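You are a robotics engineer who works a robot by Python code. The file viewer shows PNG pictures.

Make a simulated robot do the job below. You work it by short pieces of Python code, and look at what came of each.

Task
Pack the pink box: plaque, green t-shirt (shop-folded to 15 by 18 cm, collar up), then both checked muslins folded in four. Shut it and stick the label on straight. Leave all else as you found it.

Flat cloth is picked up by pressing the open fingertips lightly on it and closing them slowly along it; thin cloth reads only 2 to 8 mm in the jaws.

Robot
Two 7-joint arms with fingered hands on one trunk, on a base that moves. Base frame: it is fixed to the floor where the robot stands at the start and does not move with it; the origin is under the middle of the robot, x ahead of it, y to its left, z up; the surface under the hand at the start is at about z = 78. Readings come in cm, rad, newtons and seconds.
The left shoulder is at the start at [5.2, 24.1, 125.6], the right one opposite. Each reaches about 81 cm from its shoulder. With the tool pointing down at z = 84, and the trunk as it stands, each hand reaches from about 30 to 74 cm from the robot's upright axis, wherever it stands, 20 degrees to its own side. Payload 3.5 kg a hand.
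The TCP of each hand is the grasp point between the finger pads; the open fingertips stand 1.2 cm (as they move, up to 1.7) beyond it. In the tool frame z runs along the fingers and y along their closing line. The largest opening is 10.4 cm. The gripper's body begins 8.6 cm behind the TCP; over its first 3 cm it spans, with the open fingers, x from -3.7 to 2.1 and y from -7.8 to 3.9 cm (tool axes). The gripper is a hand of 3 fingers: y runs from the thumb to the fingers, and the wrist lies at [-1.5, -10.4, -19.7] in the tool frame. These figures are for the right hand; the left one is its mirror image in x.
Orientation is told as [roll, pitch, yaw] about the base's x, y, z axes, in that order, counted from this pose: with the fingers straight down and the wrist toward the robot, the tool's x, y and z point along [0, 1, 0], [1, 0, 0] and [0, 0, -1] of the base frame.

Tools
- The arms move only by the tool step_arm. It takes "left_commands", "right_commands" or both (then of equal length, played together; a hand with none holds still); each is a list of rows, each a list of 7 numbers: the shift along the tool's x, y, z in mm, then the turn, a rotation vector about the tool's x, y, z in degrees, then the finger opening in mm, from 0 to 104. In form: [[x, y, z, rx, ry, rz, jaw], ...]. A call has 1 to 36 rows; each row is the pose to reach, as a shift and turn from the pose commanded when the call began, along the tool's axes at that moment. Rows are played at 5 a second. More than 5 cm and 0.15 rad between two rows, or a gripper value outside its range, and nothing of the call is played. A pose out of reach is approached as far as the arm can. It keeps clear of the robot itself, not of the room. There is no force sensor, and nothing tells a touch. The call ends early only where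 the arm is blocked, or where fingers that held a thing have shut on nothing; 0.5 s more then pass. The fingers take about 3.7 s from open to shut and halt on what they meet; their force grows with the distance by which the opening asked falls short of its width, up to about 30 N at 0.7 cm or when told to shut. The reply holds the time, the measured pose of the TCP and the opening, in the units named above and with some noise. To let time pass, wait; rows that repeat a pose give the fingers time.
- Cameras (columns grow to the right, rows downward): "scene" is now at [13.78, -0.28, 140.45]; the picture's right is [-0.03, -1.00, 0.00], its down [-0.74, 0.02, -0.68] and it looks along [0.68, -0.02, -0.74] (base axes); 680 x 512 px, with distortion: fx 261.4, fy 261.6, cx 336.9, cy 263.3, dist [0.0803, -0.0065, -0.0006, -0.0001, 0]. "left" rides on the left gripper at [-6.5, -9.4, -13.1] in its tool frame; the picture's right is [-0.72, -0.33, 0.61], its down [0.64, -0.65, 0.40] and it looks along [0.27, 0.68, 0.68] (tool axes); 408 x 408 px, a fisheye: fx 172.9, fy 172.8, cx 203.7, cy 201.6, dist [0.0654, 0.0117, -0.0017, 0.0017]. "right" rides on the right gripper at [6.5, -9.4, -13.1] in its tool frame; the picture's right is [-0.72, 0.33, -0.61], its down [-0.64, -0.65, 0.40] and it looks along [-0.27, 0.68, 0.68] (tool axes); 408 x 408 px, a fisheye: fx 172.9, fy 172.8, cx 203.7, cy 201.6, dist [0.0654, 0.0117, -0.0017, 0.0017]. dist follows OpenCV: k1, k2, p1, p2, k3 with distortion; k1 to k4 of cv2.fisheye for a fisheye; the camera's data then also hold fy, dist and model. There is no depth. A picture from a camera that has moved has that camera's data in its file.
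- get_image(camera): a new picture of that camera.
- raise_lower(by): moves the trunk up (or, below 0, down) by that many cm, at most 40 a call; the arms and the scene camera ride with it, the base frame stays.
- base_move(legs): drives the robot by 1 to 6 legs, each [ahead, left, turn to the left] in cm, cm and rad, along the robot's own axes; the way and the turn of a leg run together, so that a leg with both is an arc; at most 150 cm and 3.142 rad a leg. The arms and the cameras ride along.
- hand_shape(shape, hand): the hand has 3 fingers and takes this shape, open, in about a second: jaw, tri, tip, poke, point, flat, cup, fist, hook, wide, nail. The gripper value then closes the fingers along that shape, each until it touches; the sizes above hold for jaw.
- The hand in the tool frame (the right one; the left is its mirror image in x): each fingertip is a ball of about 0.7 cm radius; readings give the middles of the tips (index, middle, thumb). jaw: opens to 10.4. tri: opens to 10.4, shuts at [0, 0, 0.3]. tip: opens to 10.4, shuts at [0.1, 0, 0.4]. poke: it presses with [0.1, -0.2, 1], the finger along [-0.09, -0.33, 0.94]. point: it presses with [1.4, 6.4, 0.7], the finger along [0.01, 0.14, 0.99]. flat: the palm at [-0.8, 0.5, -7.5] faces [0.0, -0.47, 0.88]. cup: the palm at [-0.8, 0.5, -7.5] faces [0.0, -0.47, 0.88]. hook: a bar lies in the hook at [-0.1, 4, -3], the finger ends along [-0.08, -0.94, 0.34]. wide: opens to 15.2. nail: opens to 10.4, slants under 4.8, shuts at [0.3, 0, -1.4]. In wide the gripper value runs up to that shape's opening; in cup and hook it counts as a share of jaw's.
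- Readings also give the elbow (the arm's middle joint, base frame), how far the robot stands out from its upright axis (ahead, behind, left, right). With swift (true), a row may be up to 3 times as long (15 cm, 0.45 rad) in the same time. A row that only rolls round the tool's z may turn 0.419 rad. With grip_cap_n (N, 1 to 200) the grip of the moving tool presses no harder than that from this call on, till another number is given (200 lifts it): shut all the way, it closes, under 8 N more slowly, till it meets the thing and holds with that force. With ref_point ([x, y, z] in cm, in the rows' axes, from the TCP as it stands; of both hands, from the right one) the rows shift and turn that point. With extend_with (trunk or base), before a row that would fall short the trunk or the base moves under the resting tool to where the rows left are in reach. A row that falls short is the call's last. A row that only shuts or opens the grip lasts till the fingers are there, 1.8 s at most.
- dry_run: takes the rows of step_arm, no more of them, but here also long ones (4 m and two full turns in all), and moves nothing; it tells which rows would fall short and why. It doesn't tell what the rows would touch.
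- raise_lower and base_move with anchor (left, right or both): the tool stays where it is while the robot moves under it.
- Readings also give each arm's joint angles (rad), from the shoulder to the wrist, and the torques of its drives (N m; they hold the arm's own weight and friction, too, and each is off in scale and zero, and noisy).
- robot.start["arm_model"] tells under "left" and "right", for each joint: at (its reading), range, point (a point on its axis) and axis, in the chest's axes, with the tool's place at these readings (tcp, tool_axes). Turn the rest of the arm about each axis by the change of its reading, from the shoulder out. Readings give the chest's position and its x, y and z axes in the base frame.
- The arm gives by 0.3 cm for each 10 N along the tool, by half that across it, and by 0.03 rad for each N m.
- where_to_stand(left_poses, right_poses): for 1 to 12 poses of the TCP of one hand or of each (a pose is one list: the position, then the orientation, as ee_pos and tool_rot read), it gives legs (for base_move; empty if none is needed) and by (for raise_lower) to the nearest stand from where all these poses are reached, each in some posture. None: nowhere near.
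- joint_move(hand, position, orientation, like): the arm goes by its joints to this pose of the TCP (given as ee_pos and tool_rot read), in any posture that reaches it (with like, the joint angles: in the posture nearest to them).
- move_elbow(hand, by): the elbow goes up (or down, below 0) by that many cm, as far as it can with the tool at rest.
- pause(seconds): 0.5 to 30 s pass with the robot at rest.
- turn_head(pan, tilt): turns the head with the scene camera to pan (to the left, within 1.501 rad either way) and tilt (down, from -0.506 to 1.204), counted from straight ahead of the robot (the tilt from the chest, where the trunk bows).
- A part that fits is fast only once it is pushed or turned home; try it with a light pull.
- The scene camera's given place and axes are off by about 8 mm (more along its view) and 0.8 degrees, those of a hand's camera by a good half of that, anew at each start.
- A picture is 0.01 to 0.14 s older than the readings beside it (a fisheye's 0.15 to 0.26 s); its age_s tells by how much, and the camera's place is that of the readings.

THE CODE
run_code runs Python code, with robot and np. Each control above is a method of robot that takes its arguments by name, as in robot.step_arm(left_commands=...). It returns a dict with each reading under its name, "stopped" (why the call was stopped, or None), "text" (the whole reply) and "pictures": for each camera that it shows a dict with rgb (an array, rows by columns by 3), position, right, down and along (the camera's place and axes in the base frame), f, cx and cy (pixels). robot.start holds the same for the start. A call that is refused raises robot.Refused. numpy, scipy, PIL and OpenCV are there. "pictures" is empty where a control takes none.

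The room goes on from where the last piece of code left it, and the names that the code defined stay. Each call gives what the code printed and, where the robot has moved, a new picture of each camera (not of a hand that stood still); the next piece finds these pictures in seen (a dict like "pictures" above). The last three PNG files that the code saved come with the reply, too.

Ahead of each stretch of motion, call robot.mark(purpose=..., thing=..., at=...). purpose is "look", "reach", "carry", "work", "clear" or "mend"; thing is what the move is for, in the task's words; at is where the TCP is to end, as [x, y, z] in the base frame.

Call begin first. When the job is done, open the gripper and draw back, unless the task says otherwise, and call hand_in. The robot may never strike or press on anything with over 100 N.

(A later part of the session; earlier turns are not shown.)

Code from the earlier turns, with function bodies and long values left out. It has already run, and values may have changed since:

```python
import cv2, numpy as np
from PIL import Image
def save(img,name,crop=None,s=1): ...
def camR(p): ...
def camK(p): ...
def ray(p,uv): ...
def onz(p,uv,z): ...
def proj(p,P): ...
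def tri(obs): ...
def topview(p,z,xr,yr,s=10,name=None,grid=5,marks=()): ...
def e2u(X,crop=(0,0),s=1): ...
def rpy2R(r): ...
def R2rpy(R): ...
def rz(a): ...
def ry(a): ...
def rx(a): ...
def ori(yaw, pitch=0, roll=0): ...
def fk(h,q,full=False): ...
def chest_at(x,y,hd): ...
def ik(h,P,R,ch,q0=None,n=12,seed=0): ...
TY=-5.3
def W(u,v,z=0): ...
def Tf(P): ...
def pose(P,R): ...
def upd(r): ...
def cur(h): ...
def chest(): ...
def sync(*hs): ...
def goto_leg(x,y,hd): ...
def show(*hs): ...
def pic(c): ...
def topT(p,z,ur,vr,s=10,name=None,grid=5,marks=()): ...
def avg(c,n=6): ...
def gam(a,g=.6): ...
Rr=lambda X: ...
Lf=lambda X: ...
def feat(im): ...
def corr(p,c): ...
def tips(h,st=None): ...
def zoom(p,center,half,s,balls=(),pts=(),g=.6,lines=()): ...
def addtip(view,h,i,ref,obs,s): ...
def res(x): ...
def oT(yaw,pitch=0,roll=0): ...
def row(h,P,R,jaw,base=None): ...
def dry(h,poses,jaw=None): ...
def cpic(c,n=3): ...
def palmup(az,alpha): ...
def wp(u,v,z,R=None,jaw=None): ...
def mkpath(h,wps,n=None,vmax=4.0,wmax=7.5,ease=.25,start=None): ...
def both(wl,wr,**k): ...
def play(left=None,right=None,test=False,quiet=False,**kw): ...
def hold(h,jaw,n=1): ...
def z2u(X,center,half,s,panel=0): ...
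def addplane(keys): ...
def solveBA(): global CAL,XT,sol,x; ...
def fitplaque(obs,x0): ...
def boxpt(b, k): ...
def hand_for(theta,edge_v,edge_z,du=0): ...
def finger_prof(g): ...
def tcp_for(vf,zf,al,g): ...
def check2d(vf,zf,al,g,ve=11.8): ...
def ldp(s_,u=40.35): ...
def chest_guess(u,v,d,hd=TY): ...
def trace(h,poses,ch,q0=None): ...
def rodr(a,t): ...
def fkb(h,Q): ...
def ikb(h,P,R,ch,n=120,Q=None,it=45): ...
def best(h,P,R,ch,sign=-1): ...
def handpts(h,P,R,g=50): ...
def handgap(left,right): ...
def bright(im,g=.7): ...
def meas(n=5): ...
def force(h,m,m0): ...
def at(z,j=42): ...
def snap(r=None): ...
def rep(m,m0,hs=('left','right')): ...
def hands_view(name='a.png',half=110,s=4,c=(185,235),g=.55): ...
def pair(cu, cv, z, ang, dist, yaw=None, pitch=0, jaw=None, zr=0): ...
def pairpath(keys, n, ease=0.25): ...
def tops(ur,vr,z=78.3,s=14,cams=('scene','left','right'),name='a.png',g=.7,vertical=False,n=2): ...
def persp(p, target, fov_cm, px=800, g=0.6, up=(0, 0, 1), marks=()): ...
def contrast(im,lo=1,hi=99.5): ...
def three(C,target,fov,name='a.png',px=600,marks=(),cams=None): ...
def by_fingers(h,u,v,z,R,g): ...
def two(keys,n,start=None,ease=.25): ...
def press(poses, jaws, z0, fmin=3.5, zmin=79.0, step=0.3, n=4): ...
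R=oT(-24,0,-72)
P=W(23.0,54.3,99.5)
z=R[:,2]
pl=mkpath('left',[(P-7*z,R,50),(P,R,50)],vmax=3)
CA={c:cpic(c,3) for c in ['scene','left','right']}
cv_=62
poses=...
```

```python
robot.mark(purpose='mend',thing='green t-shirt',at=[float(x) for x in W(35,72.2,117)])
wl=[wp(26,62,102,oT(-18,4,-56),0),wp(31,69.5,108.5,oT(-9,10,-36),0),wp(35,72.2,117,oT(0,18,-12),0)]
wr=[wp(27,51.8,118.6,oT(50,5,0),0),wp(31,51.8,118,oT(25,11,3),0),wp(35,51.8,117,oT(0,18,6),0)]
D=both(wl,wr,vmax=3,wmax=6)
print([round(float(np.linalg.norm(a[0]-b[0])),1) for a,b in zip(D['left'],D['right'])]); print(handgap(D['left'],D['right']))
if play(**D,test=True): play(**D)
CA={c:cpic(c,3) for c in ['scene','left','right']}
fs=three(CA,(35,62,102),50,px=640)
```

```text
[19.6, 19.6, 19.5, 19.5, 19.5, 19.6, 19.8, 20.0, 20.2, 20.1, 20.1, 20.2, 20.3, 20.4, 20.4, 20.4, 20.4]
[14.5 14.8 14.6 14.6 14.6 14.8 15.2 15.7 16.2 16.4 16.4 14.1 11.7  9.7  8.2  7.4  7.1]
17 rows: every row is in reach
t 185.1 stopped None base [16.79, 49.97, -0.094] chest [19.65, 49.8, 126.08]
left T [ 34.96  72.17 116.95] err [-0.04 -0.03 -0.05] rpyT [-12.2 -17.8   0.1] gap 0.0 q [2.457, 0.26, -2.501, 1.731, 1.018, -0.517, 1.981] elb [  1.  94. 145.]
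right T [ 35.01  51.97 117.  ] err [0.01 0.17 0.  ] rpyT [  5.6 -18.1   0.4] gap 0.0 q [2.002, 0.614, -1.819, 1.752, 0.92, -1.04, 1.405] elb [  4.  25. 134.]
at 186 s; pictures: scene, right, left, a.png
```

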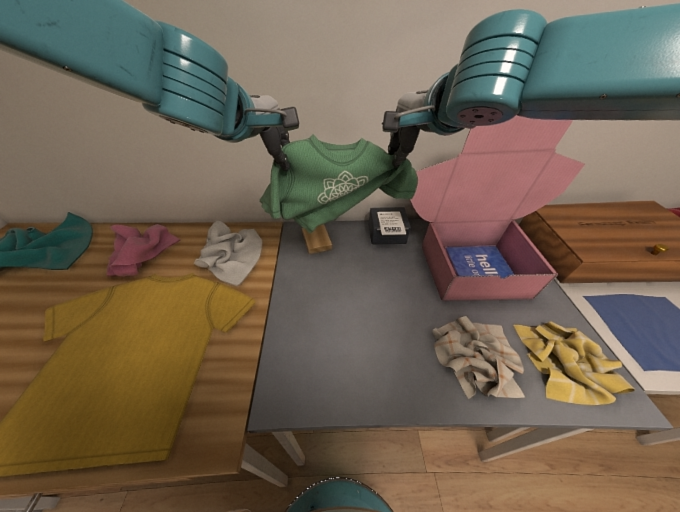

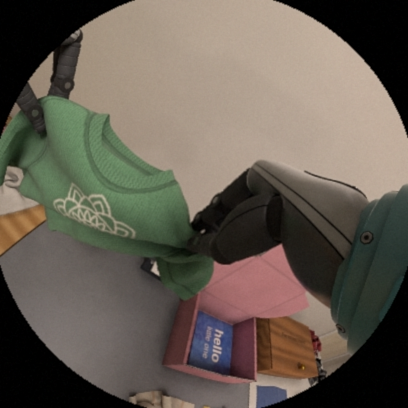

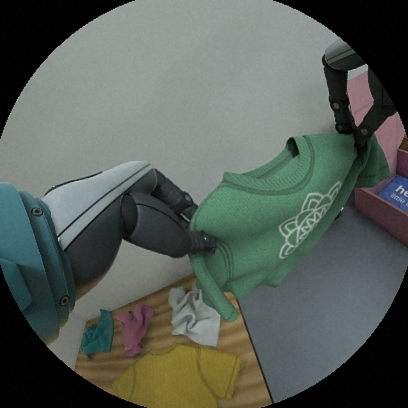

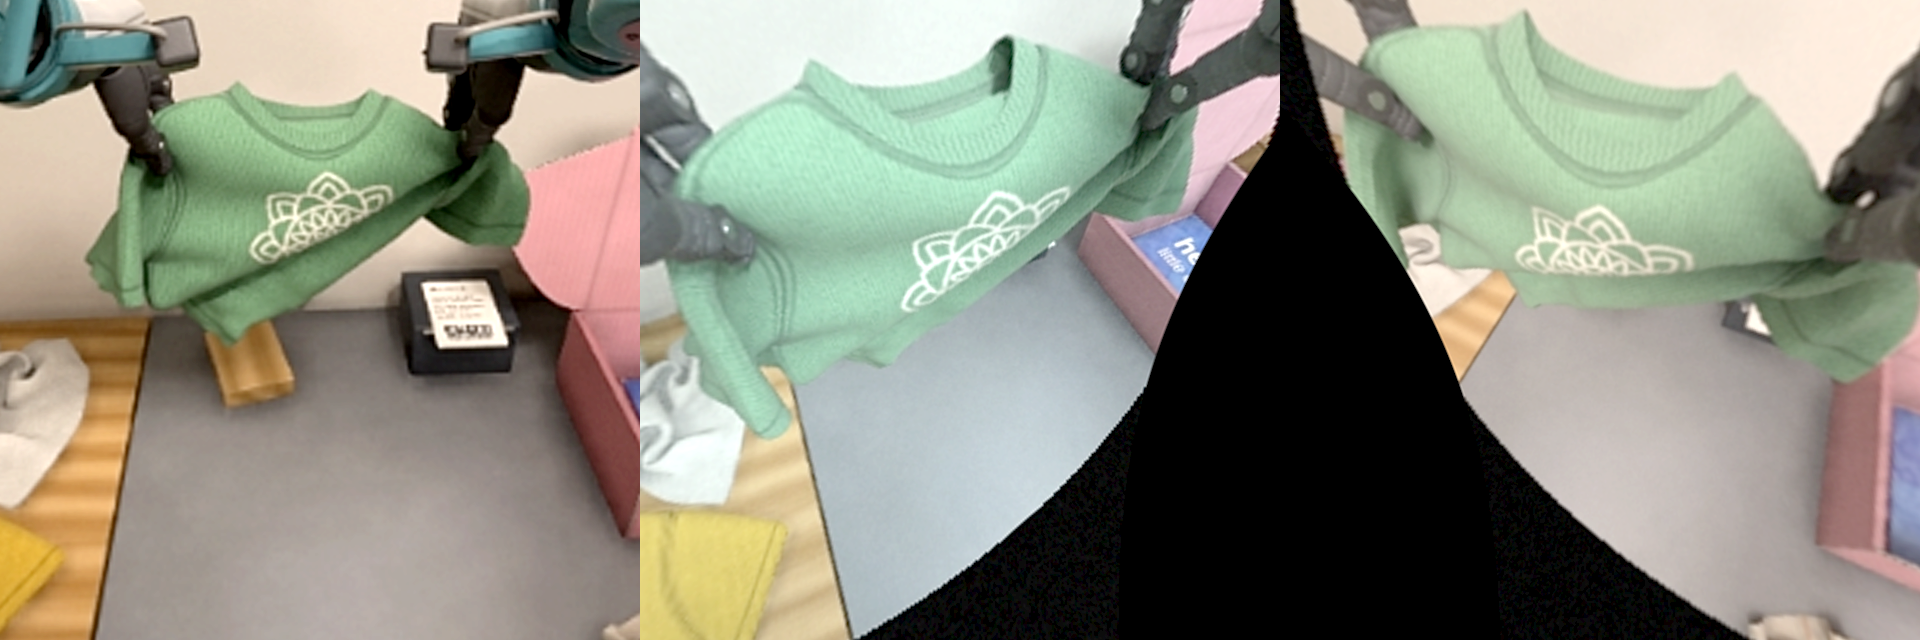

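```python
CA={c:cpic(c,5) for c in ['scene','left','right']}
fs=three(CA,(36,71,112),24,px=640)
fs2=three(CA,(36,62,108),40,name='b.png',px=900,cams=['scene'])
```

```text
at 186 s; pictures: a.png, b.png
```

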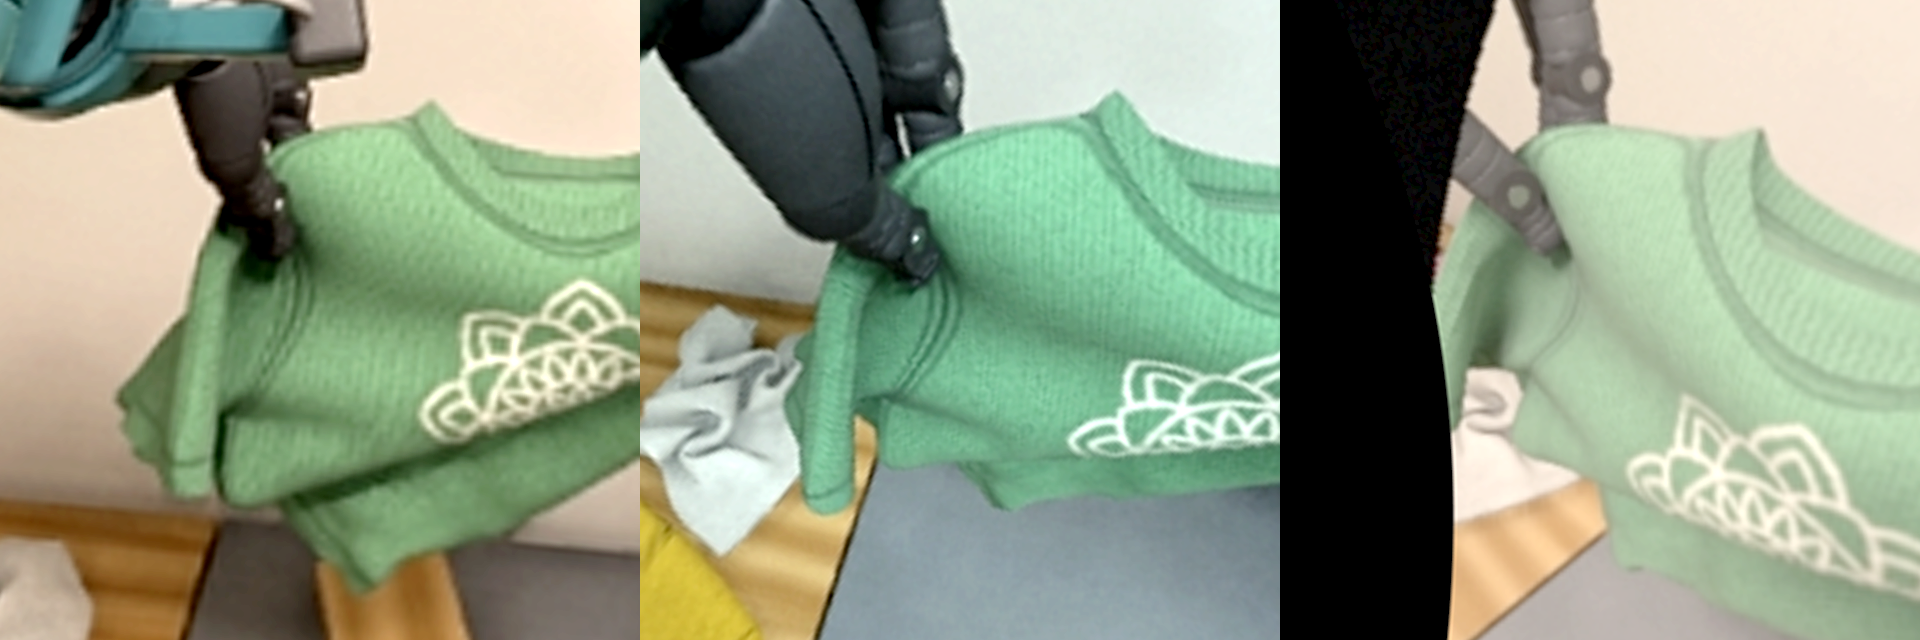

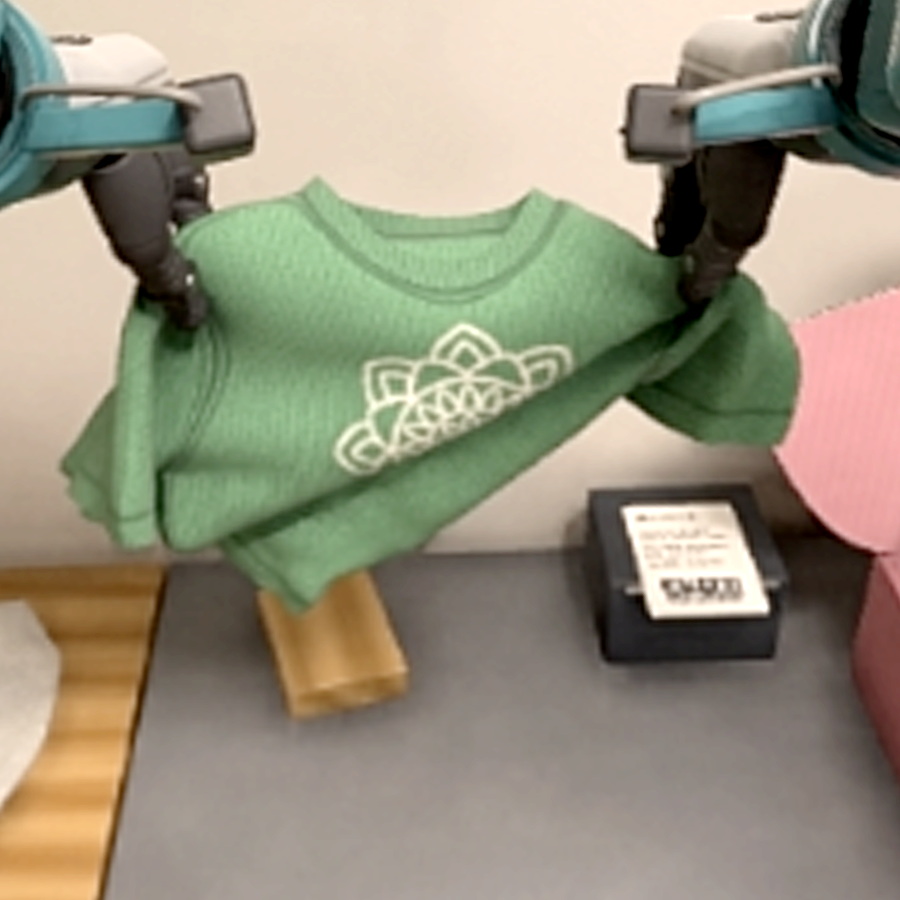

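```python
robot.mark(purpose='mend',thing='green t-shirt',at=[float(x) for x in W(25,72.2,81.3)])
keys=[(22,111,10),(14,100,0),(17,90,-10),(25,81.3,-20)]
wl=[wp(u,72.2,z,oT(0,p,-6),0) for u,z,p in keys]; wr=[wp(u,51.8,z,oT(0,p,3),0) for u,z,p in keys]
D=both(wl,wr,vmax=3.5,wmax=6)
print(handgap(D['left'],D['right']))
if play(**D,test=True): play(**D)
CA={c:cpic(c,3) for c in ['scene','left','right']}
fs=three(CA,(20,66,80),36,px=640)
```

```text
[7.  6.9 6.7 6.3 5.9 5.3 4.9 4.9 4.9 4.9 4.9 4.9 4.9 4.9 4.9 4.9 4.9 4.9 4.9 4.9]
20 rows: every row is in reach
t 190.1 stopped None base [16.79, 49.97, -0.094] chest [19.64, 49.79, 126.12]
left T [24.97 72.11 81.21] err [-0.03 -0.09 -0.09] rpyT [-5.9 19.9 -0.1] gap 0.0 q [1.471, 0.274, -2.103, 1.267, 1.241, -0.764, 1.311] elb [  8.  94. 119.]
right T [25.05 51.8  81.37] err [ 0.05 -0.    0.07] rpyT [ 3.  19.7  0.3] gap 0.0 q [1.461, 0.377, -2.059, 1.312, 1.203, -0.805, 1.211] elb [  7.  31. 119.]
at 191 s; pictures: scene, right, left, a.png
```

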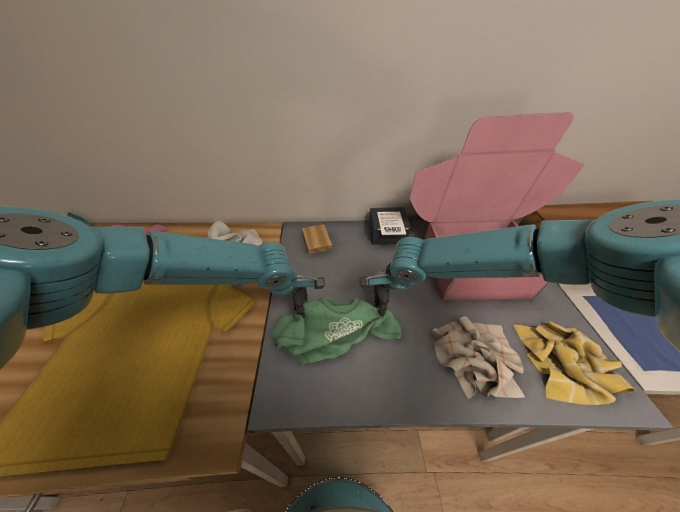

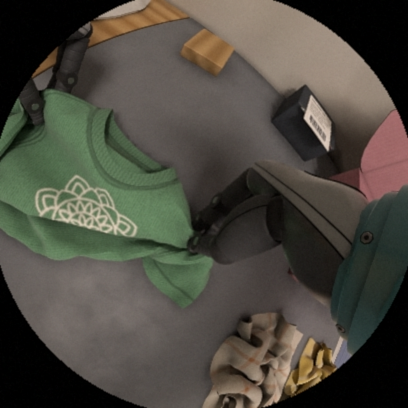

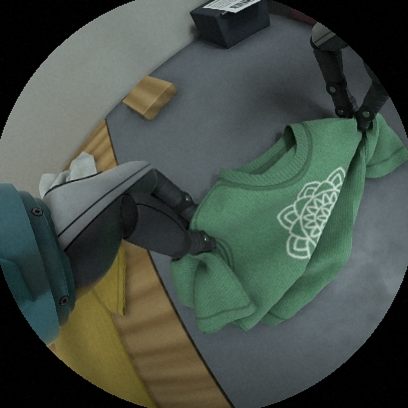

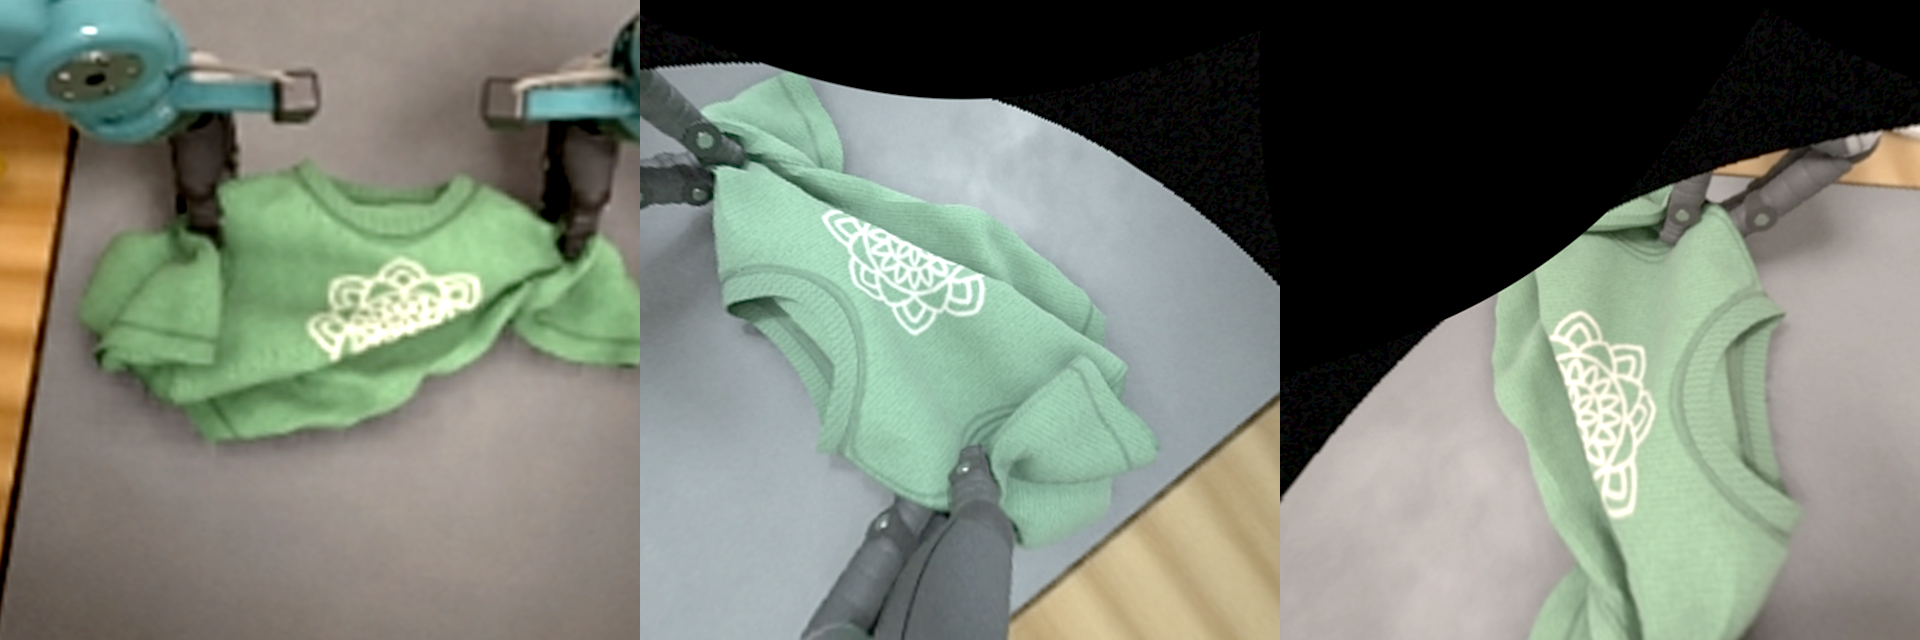

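```python
robot.mark(purpose='mend',thing='green t-shirt',at=[float(x) for x in W(25,72.2,85)])
play(left=hold('left',30),quiet=True)
play(left=mkpath('left',[wp(26.5,72.2,83,oT(0,-12,-4),30),wp(26,72,85.5,oT(0,0,0),28)],n=4))
CA={c:cpic(c,3) for c in ['scene','left','right']}
fs=three(CA,(24,70,80),22,px=640)
topT(CA['left'],79.3,(8,34),(56,84),s=28,name='b.png',grid=2)
```

```text
t 193.6 stopped None base [16.79, 49.97, -0.094] chest [19.65, 49.79, 126.08]
left T [25.97 72.02 85.43] err [-0.03  0.02 -0.07] rpyT [ 0.2 -0.1  0.1] gap 2.77 q [1.566, 0.298, -2.168, 1.6, 0.648, -0.984, 1.841] elb [  8.  95. 122.]
at 194 s; pictures: scene, left, a.png, b.png
```

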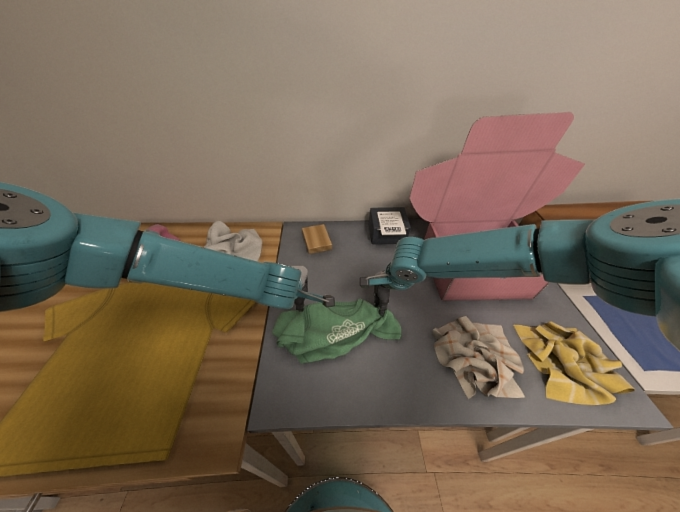

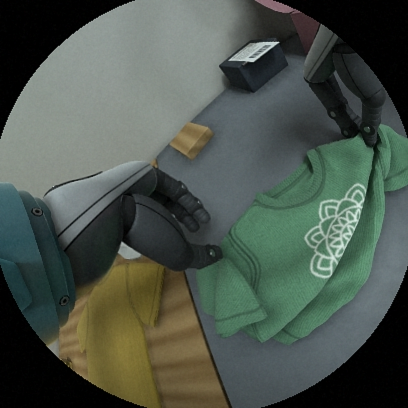

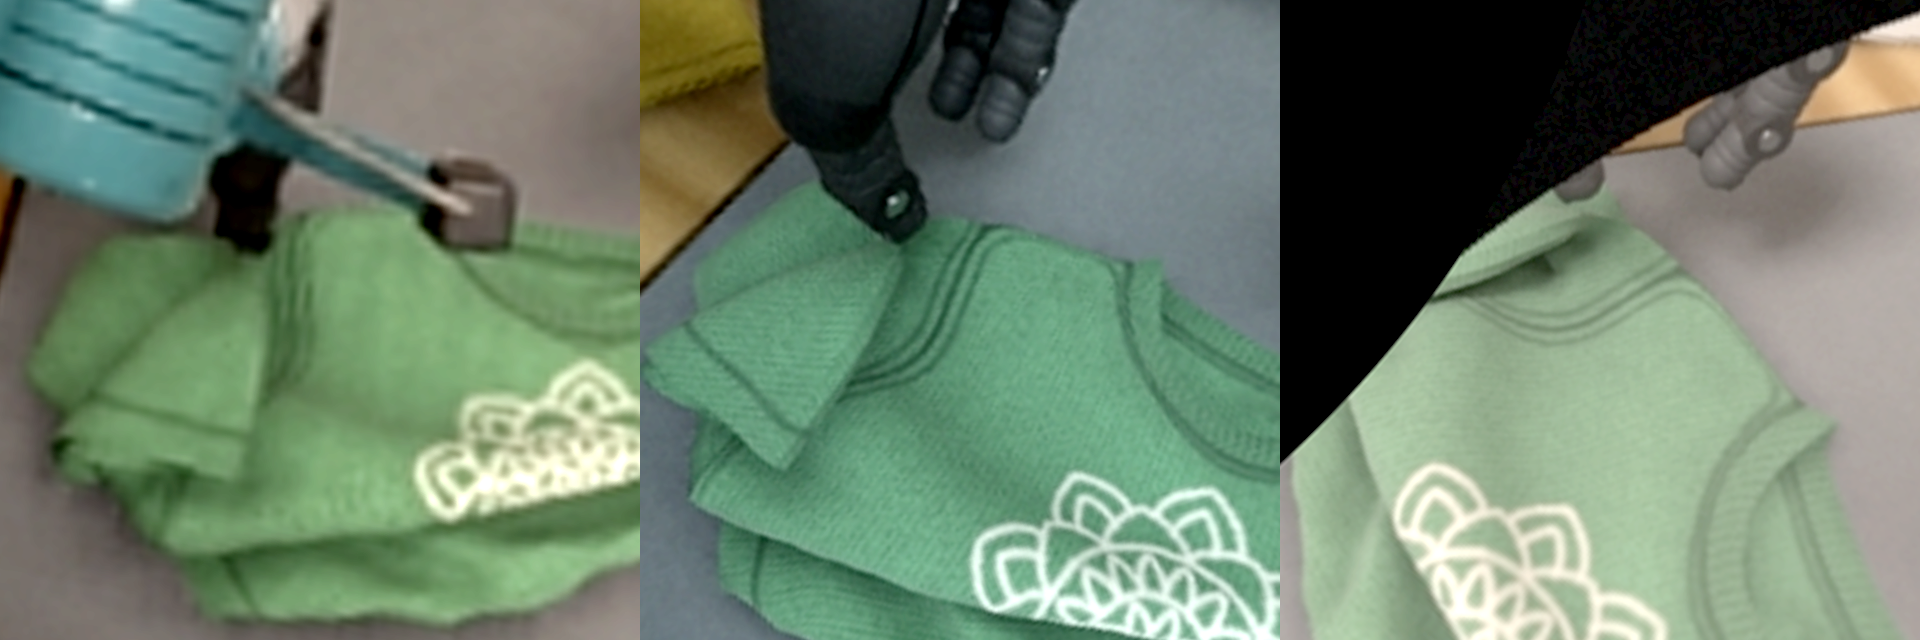

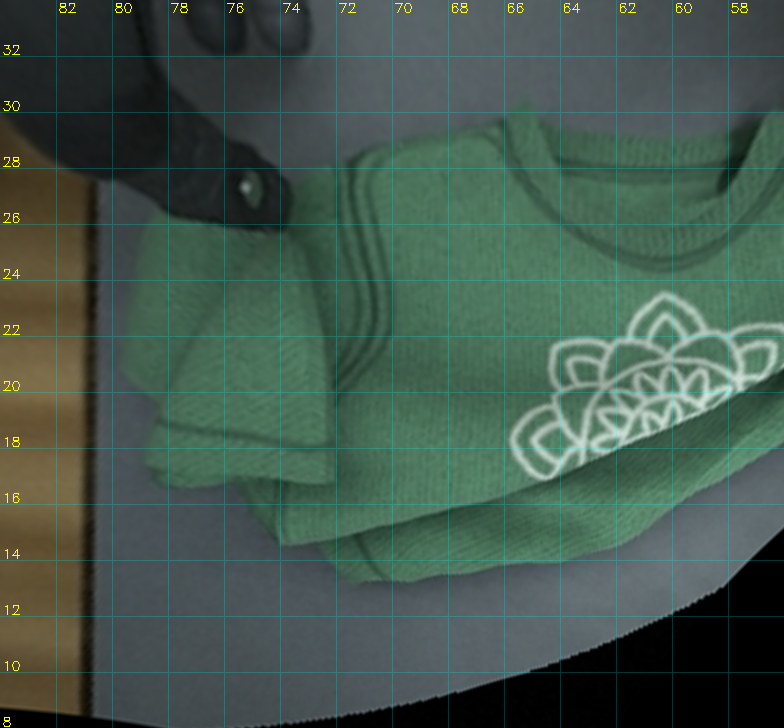

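```python
for nm,o in [('seam edge',[fs[0]((300,222)),fs[1]((985,232)),fs[2]((1680,277))]),('neck',[fs[1]((1165,262)),fs[2]((1838,428))]),('seam mid',[fs[0]((298,330)),fs[1]((925,345)),fs[2]((1560,325))])]:
    X,e=tri(o); print(nm,Tf(X).round(1),np.round(e,2))
print(Tf(cur('right')[0]))
```

```text
seam edge [27.4 71.1 80.3] [0.26 0.06 0.21]
neck [30.9 64.9 78.5] [0.07 0.07]
seam mid [22.8 70.4 80.1] [0.57 0.27 0.37]
[25.06 51.77 81.39]
at 194 s; pictures: none, as the robot has not moved
```

```python
robot.mark(purpose='mend',thing='green t-shirt',at=[float(x) for x in W(24.7,70.6,79.6)])
press({'left':(24.7,70.6,oT(0,0.5,0))},{'left':27},79.8,fmin=3,zmin=79.2,step=.3,n=4)
play(left=hold('left',0))
CA={c:cpic(c,3) for c in ['scene','left','right']}
fs=three(CA,(24,70,80),22,px=640)
```

```text
left z 79.8 lag 0.03; 
left z 79.5 lag 0.17; 
t 198.1 stopped None base [16.78, 49.97, -0.094] chest [19.6, 49.8, 126.06]
left T [24.63 70.54 79.7 ] err [-0.07 -0.06  0.2 ] rpyT [ 0.1 -0.4  0.1] gap 0.0 q [1.405, 0.23, -2.162, 1.466, 0.527, -0.97, 1.894] elb [  8.  93. 117.]
at 198 s; pictures: scene, left, a.png
```

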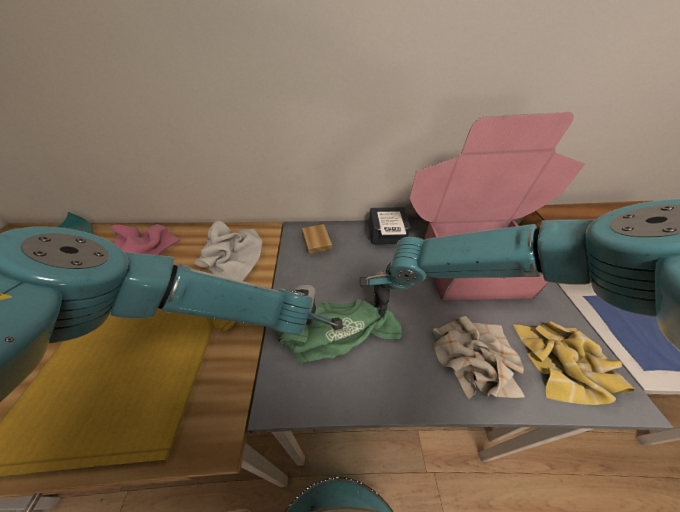

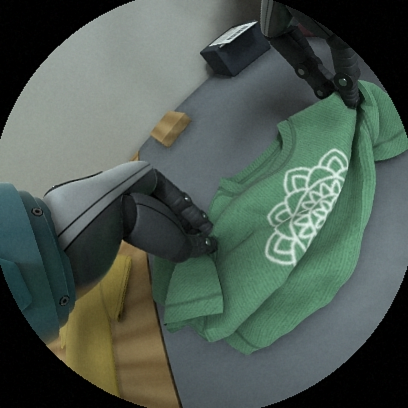

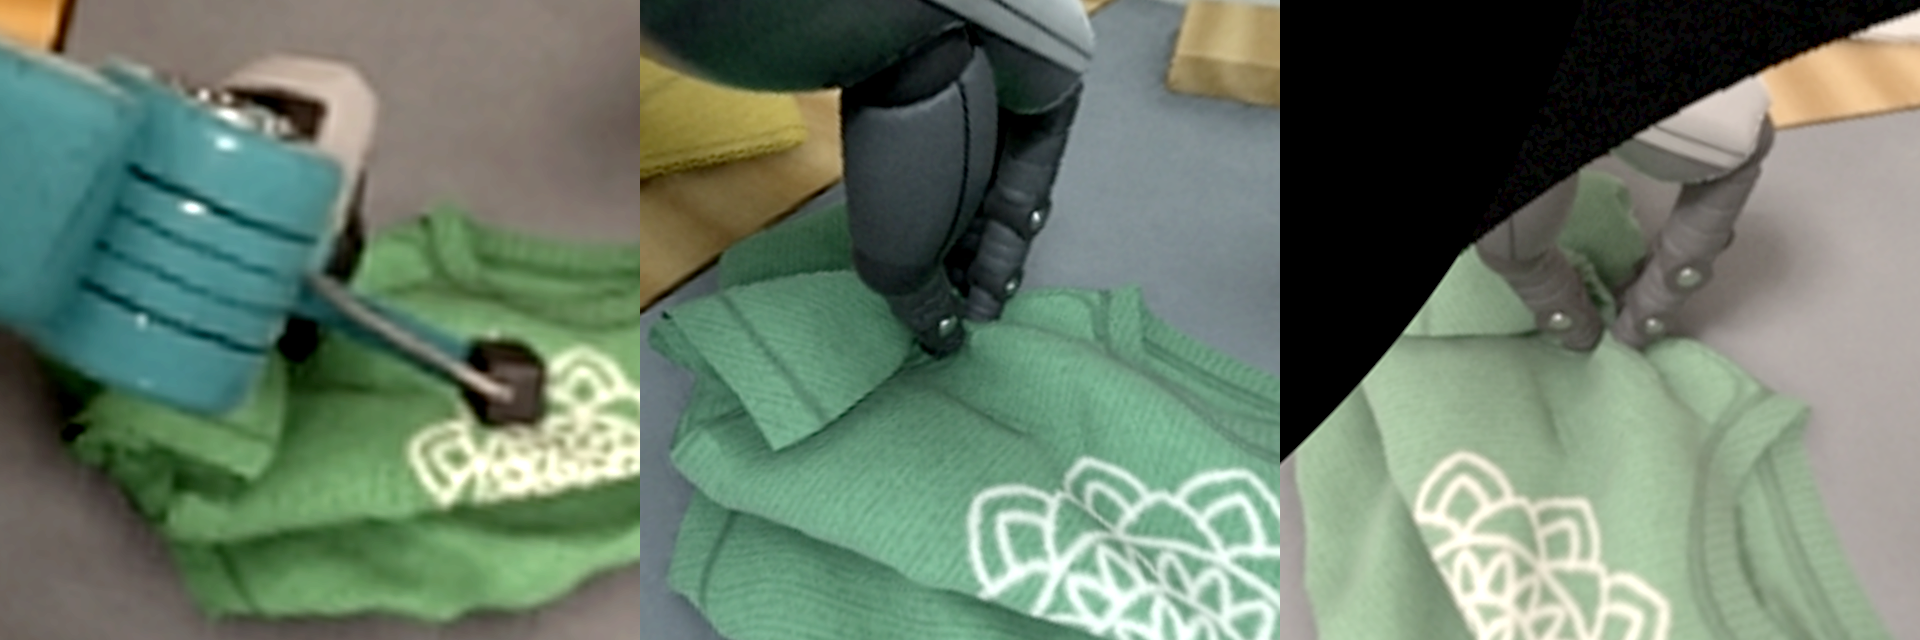

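```python
robot.mark(purpose='mend',thing='green t-shirt',at=[float(x) for x in W(35,71.4,117)])
wl=[wp(25,70.8,86,oT(-5,0,0),0),wp(29,71.2,102,oT(-15,8,0),0),wp(35,71.4,117,oT(-20,18,0),0)]
wr=[wp(25,51.8,86,oT(5,-8,0),0),wp(29,51.8,102,oT(15,8,0),0),wp(35,51.8,117,oT(20,18,0),0)]
D=both(wl,wr,vmax=3.5,wmax=6)
print(handgap(D['left'],D['right']))
if play(**D,test=True): play(**D)
CA={c:cpic(c,3) for c in ['scene','left','right']}
fs=three(CA,(35,62,102),50,px=640)
```

```text
[ 4.9  4.4  3.7  3.3  3.9  4.8  5.8  6.8  7.9  8.7  9.4 10.2 10.8 11.3 11.6 11.7]
16 rows: every row is in reach
t 202.1 stopped None base [16.78, 49.97, -0.094] chest [19.63, 49.8, 126.13]
left T [ 34.94  71.34 116.98] err [-0.06 -0.06 -0.02] rpyT [ -0.  -17.9 -19.9] gap 0.0 q [2.136, 0.499, -2.014, 1.674, 1.08, -0.735, 1.19] elb [  4. 101. 138.]
right T [ 35.07  51.91 117.11] err [0.07 0.11 0.11] rpyT [ -0.1 -18.1  20.1] gap 0.0 q [2.1, 0.653, -1.962, 1.705, 1.115, -0.717, 1.019] elb [  2.  24. 136.]
at 204 s; pictures: scene, right, left, a.png
```

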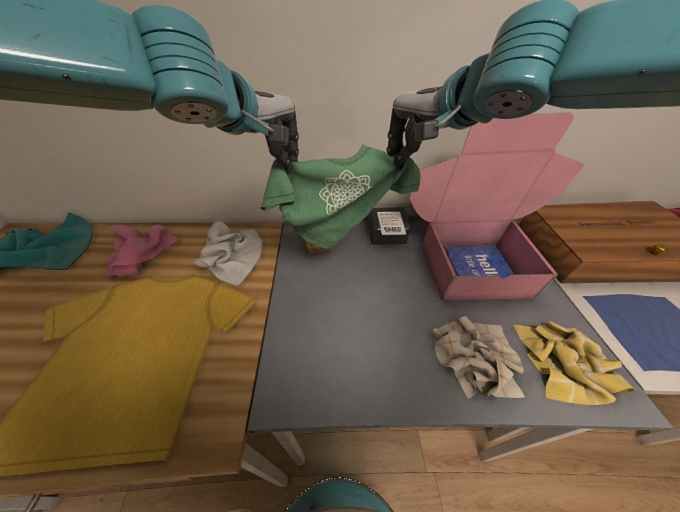

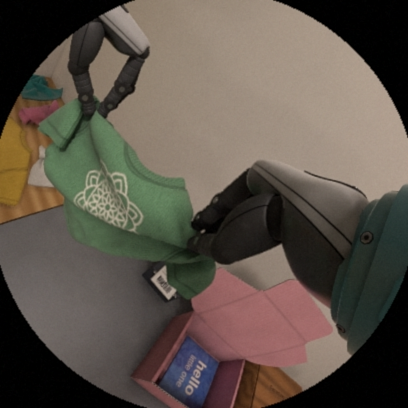

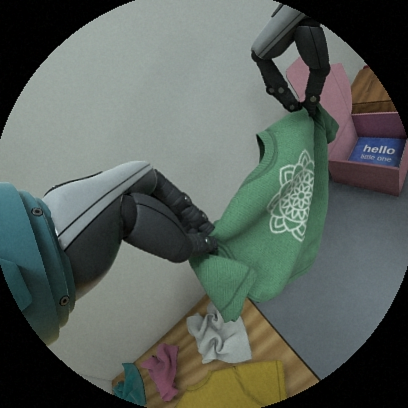

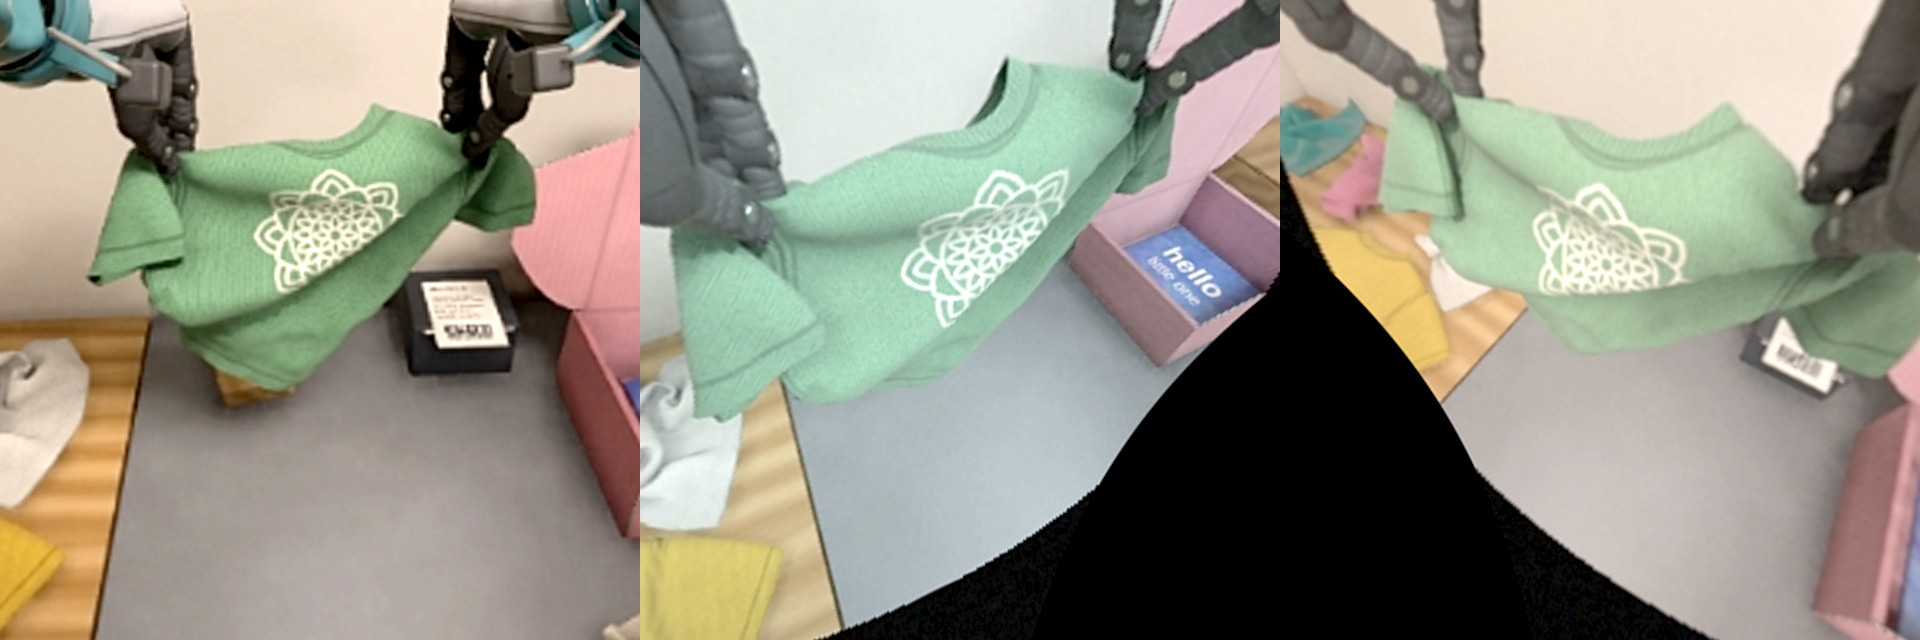

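```python
CA={c:cpic(c,6) for c in ['scene','left','right']}
fs=three(CA,(36,70,115),16,px=640)
fs2=three(CA,(36,62,108),36,name='b.png',px=640)
m=snap(); print(m)
```

```text
{'left_ee_pos': array([ 78.08,  51.31, 116.98]), 'left_tool_rot': array([ 0.  , -0.31, -0.44]), 'left_finger_gap': array(0.), 'left_fingertips': array([[-0.57,  0.29,  0.38],
       [ 0.86,  0.32,  0.41],
       [-0.08, -1.05,  0.22]]), 'left_joint angles': array([ 2.14,  0.5 , -2.01,  1.67,  1.08, -0.73,  1.19]), 'left_joint torques': array([13.83, -0.46,  6.1 , -2.96, -0.42,  0.19, -0.05]), 'left_elbow': array([ 50.2,  83.2, 137.6]), 'right_ee_pos': array([ 76.42,  31.95, 117.11]), 'right_tool_rot': array([-0.  , -0.32,  0.26]), 'right_finger_gap': array(0.), 'right_fingertips': array([[ 0.7 ,  0.31,  0.33],
       [-1.17,  0.35,  0.45],
       [-0.17, -0.89,  0.25]]), 'right_joint angles': array([ 2.1 ,  0.65, -1.96,  1.71,  1.11, -0.72,  1.02]), 'right_joint torques': array([10.24, -1.04,  6.44, -2.12, -0.45,  0.23,  0.19]), 'right_elbow': array([ 41.2,   7.2, 135.9])}
at 204 s; pictures: a.png, b.png
```

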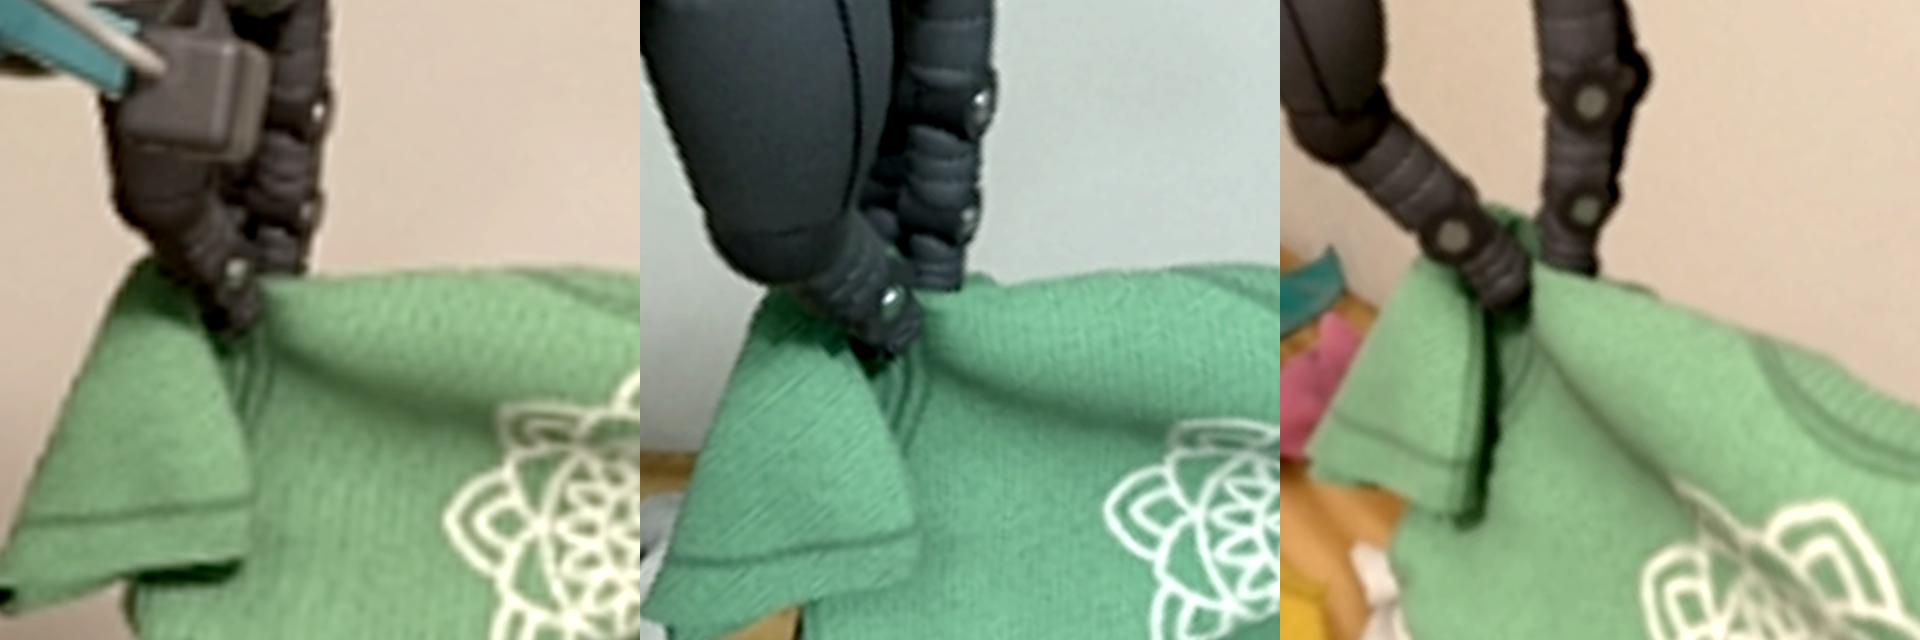

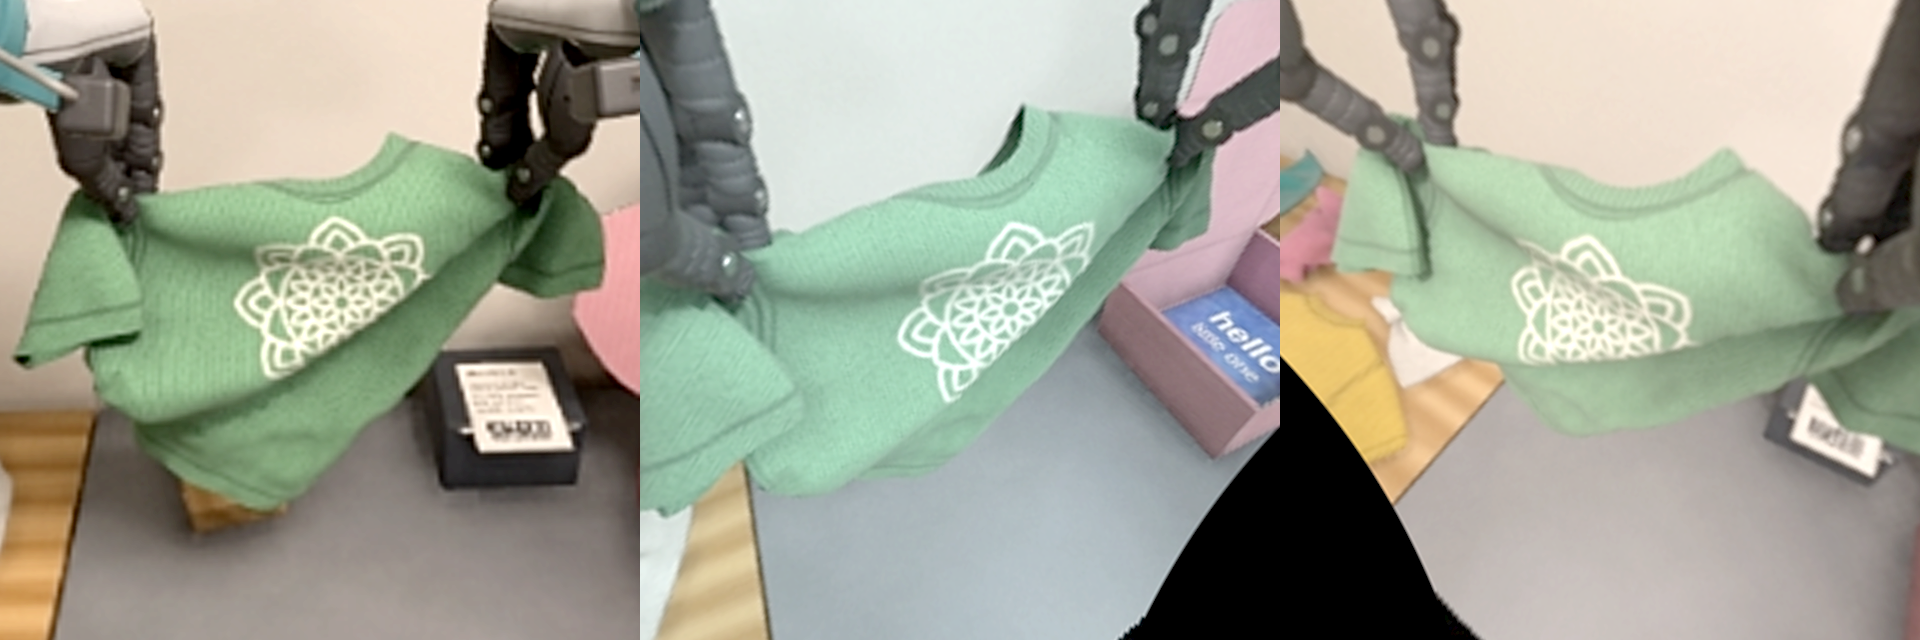

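```python
robot.mark(purpose='mend',thing='green t-shirt',at=[float(x) for x in W(7,71.4,81)])
keys=[(34,107,16,20),(27,98,12,20),(16,88,6,20),(7,81,0,20)]
wl=[wp(u,71.4,z,oT(-y,p,0),0) for u,z,p,y in keys]; wr=[wp(u,51.8,z,oT(y,p,0),0) for u,z,p,y in keys]
D=both(wl,wr,vmax=3.5,wmax=6)
print(handgap(D['left'],D['right']))
if play(**D,test=True): play(**D)
CA={c:cpic(c,3) for c in ['scene','left','right']}
fs=three(CA,(16,64,80),36,px=640)
```

```text
[11.7 11.6 11.6 11.5 11.5 11.3 11.2 11.1 10.9 10.7 10.5 10.4 10.2  9.9  9.7  9.5  9.3  9.2  9.2]
19 rows: every row is in reach
t 208.4 stopped None base [16.79, 49.97, -0.094] chest [19.67, 49.79, 126.07]
left T [ 7.   71.35 80.93] err [-0.   -0.05 -0.07] rpyT [  0.    0.  -19.8] gap 0.0 q [1.262, 0.483, -2.176, 2.11, 0.11, -1.246, 1.827] elb [  4. 100. 114.]
right T [ 7.01 51.7  81.03] err [ 0.01 -0.1   0.03] rpyT [-0.1  0.1 20.1] gap 0.0 q [1.236, 0.709, -2.155, 2.175, 0.028, -1.131, 1.717] elb [  0.  22. 114.]
at 209 s; pictures: scene, right, left, a.png
```

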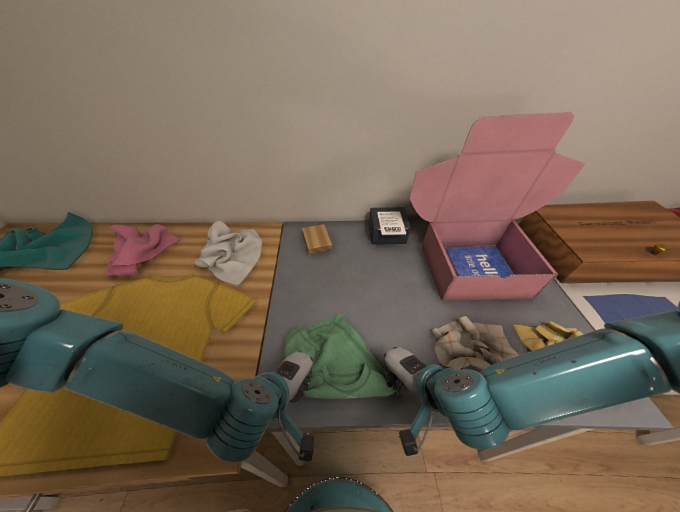

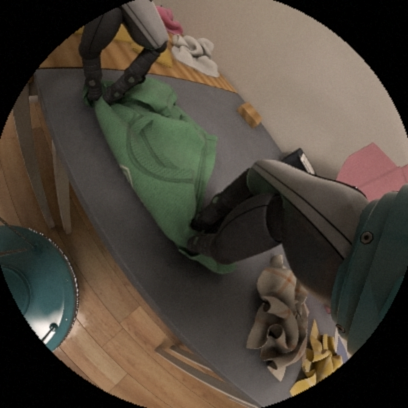

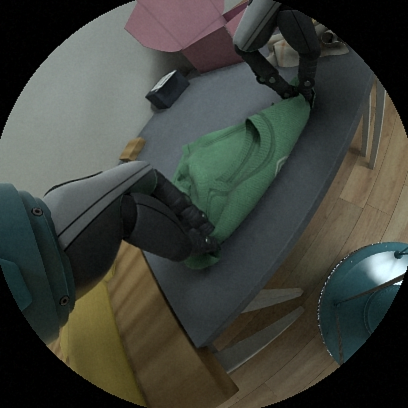

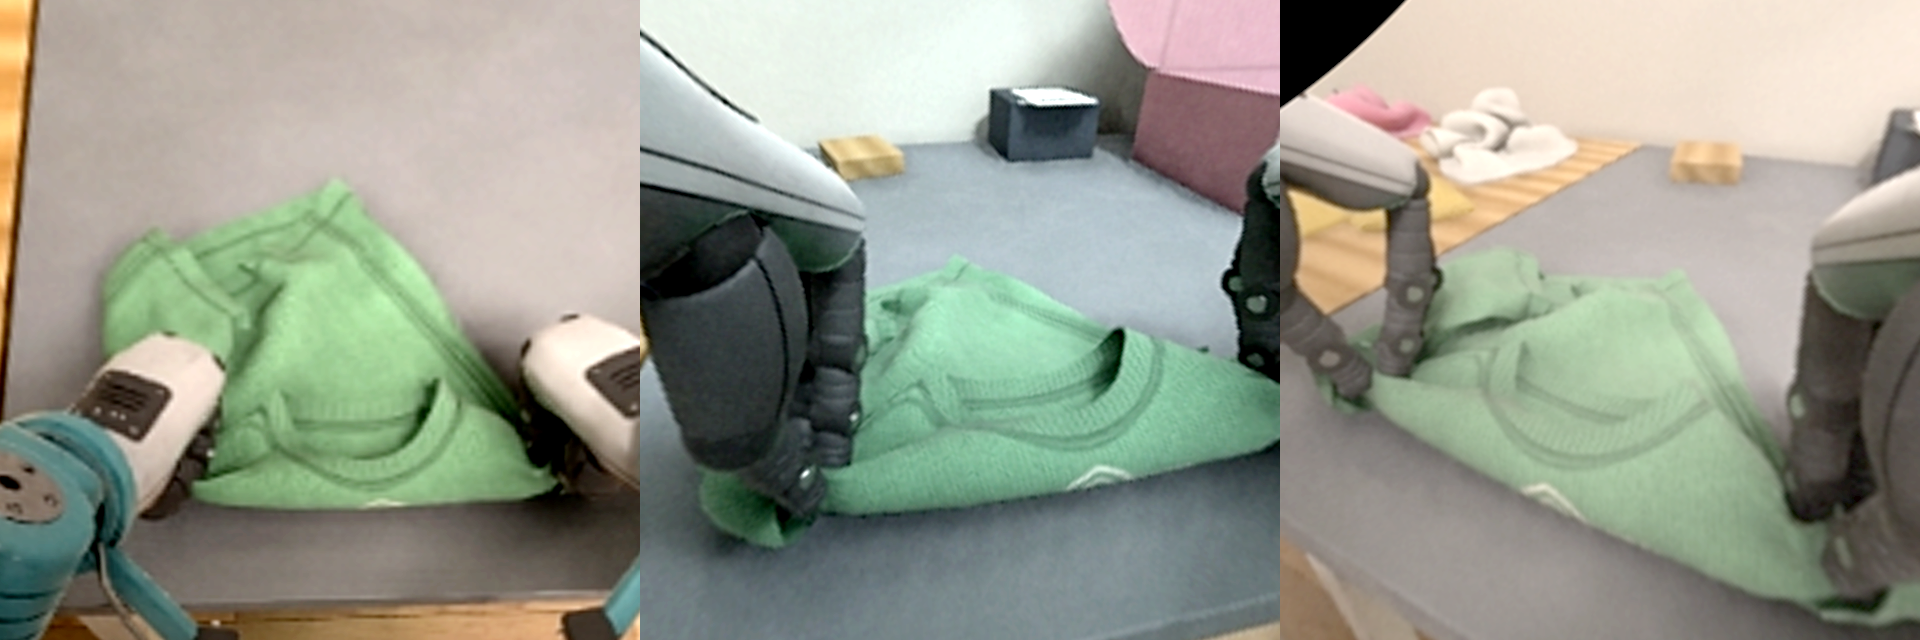

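```python
CA={c:cpic(c,10) for c in ['scene','left','right']}
fs=three(CA,(17,68,80),18,px=640)
im=topT(CA['scene'],79.5,(2,32),(48,82),s=30,grid=0)
Image.fromarray(contrast(gam(im,.6))).save('b.png')
```

```text
at 209 s; pictures: a.png, b.png
```

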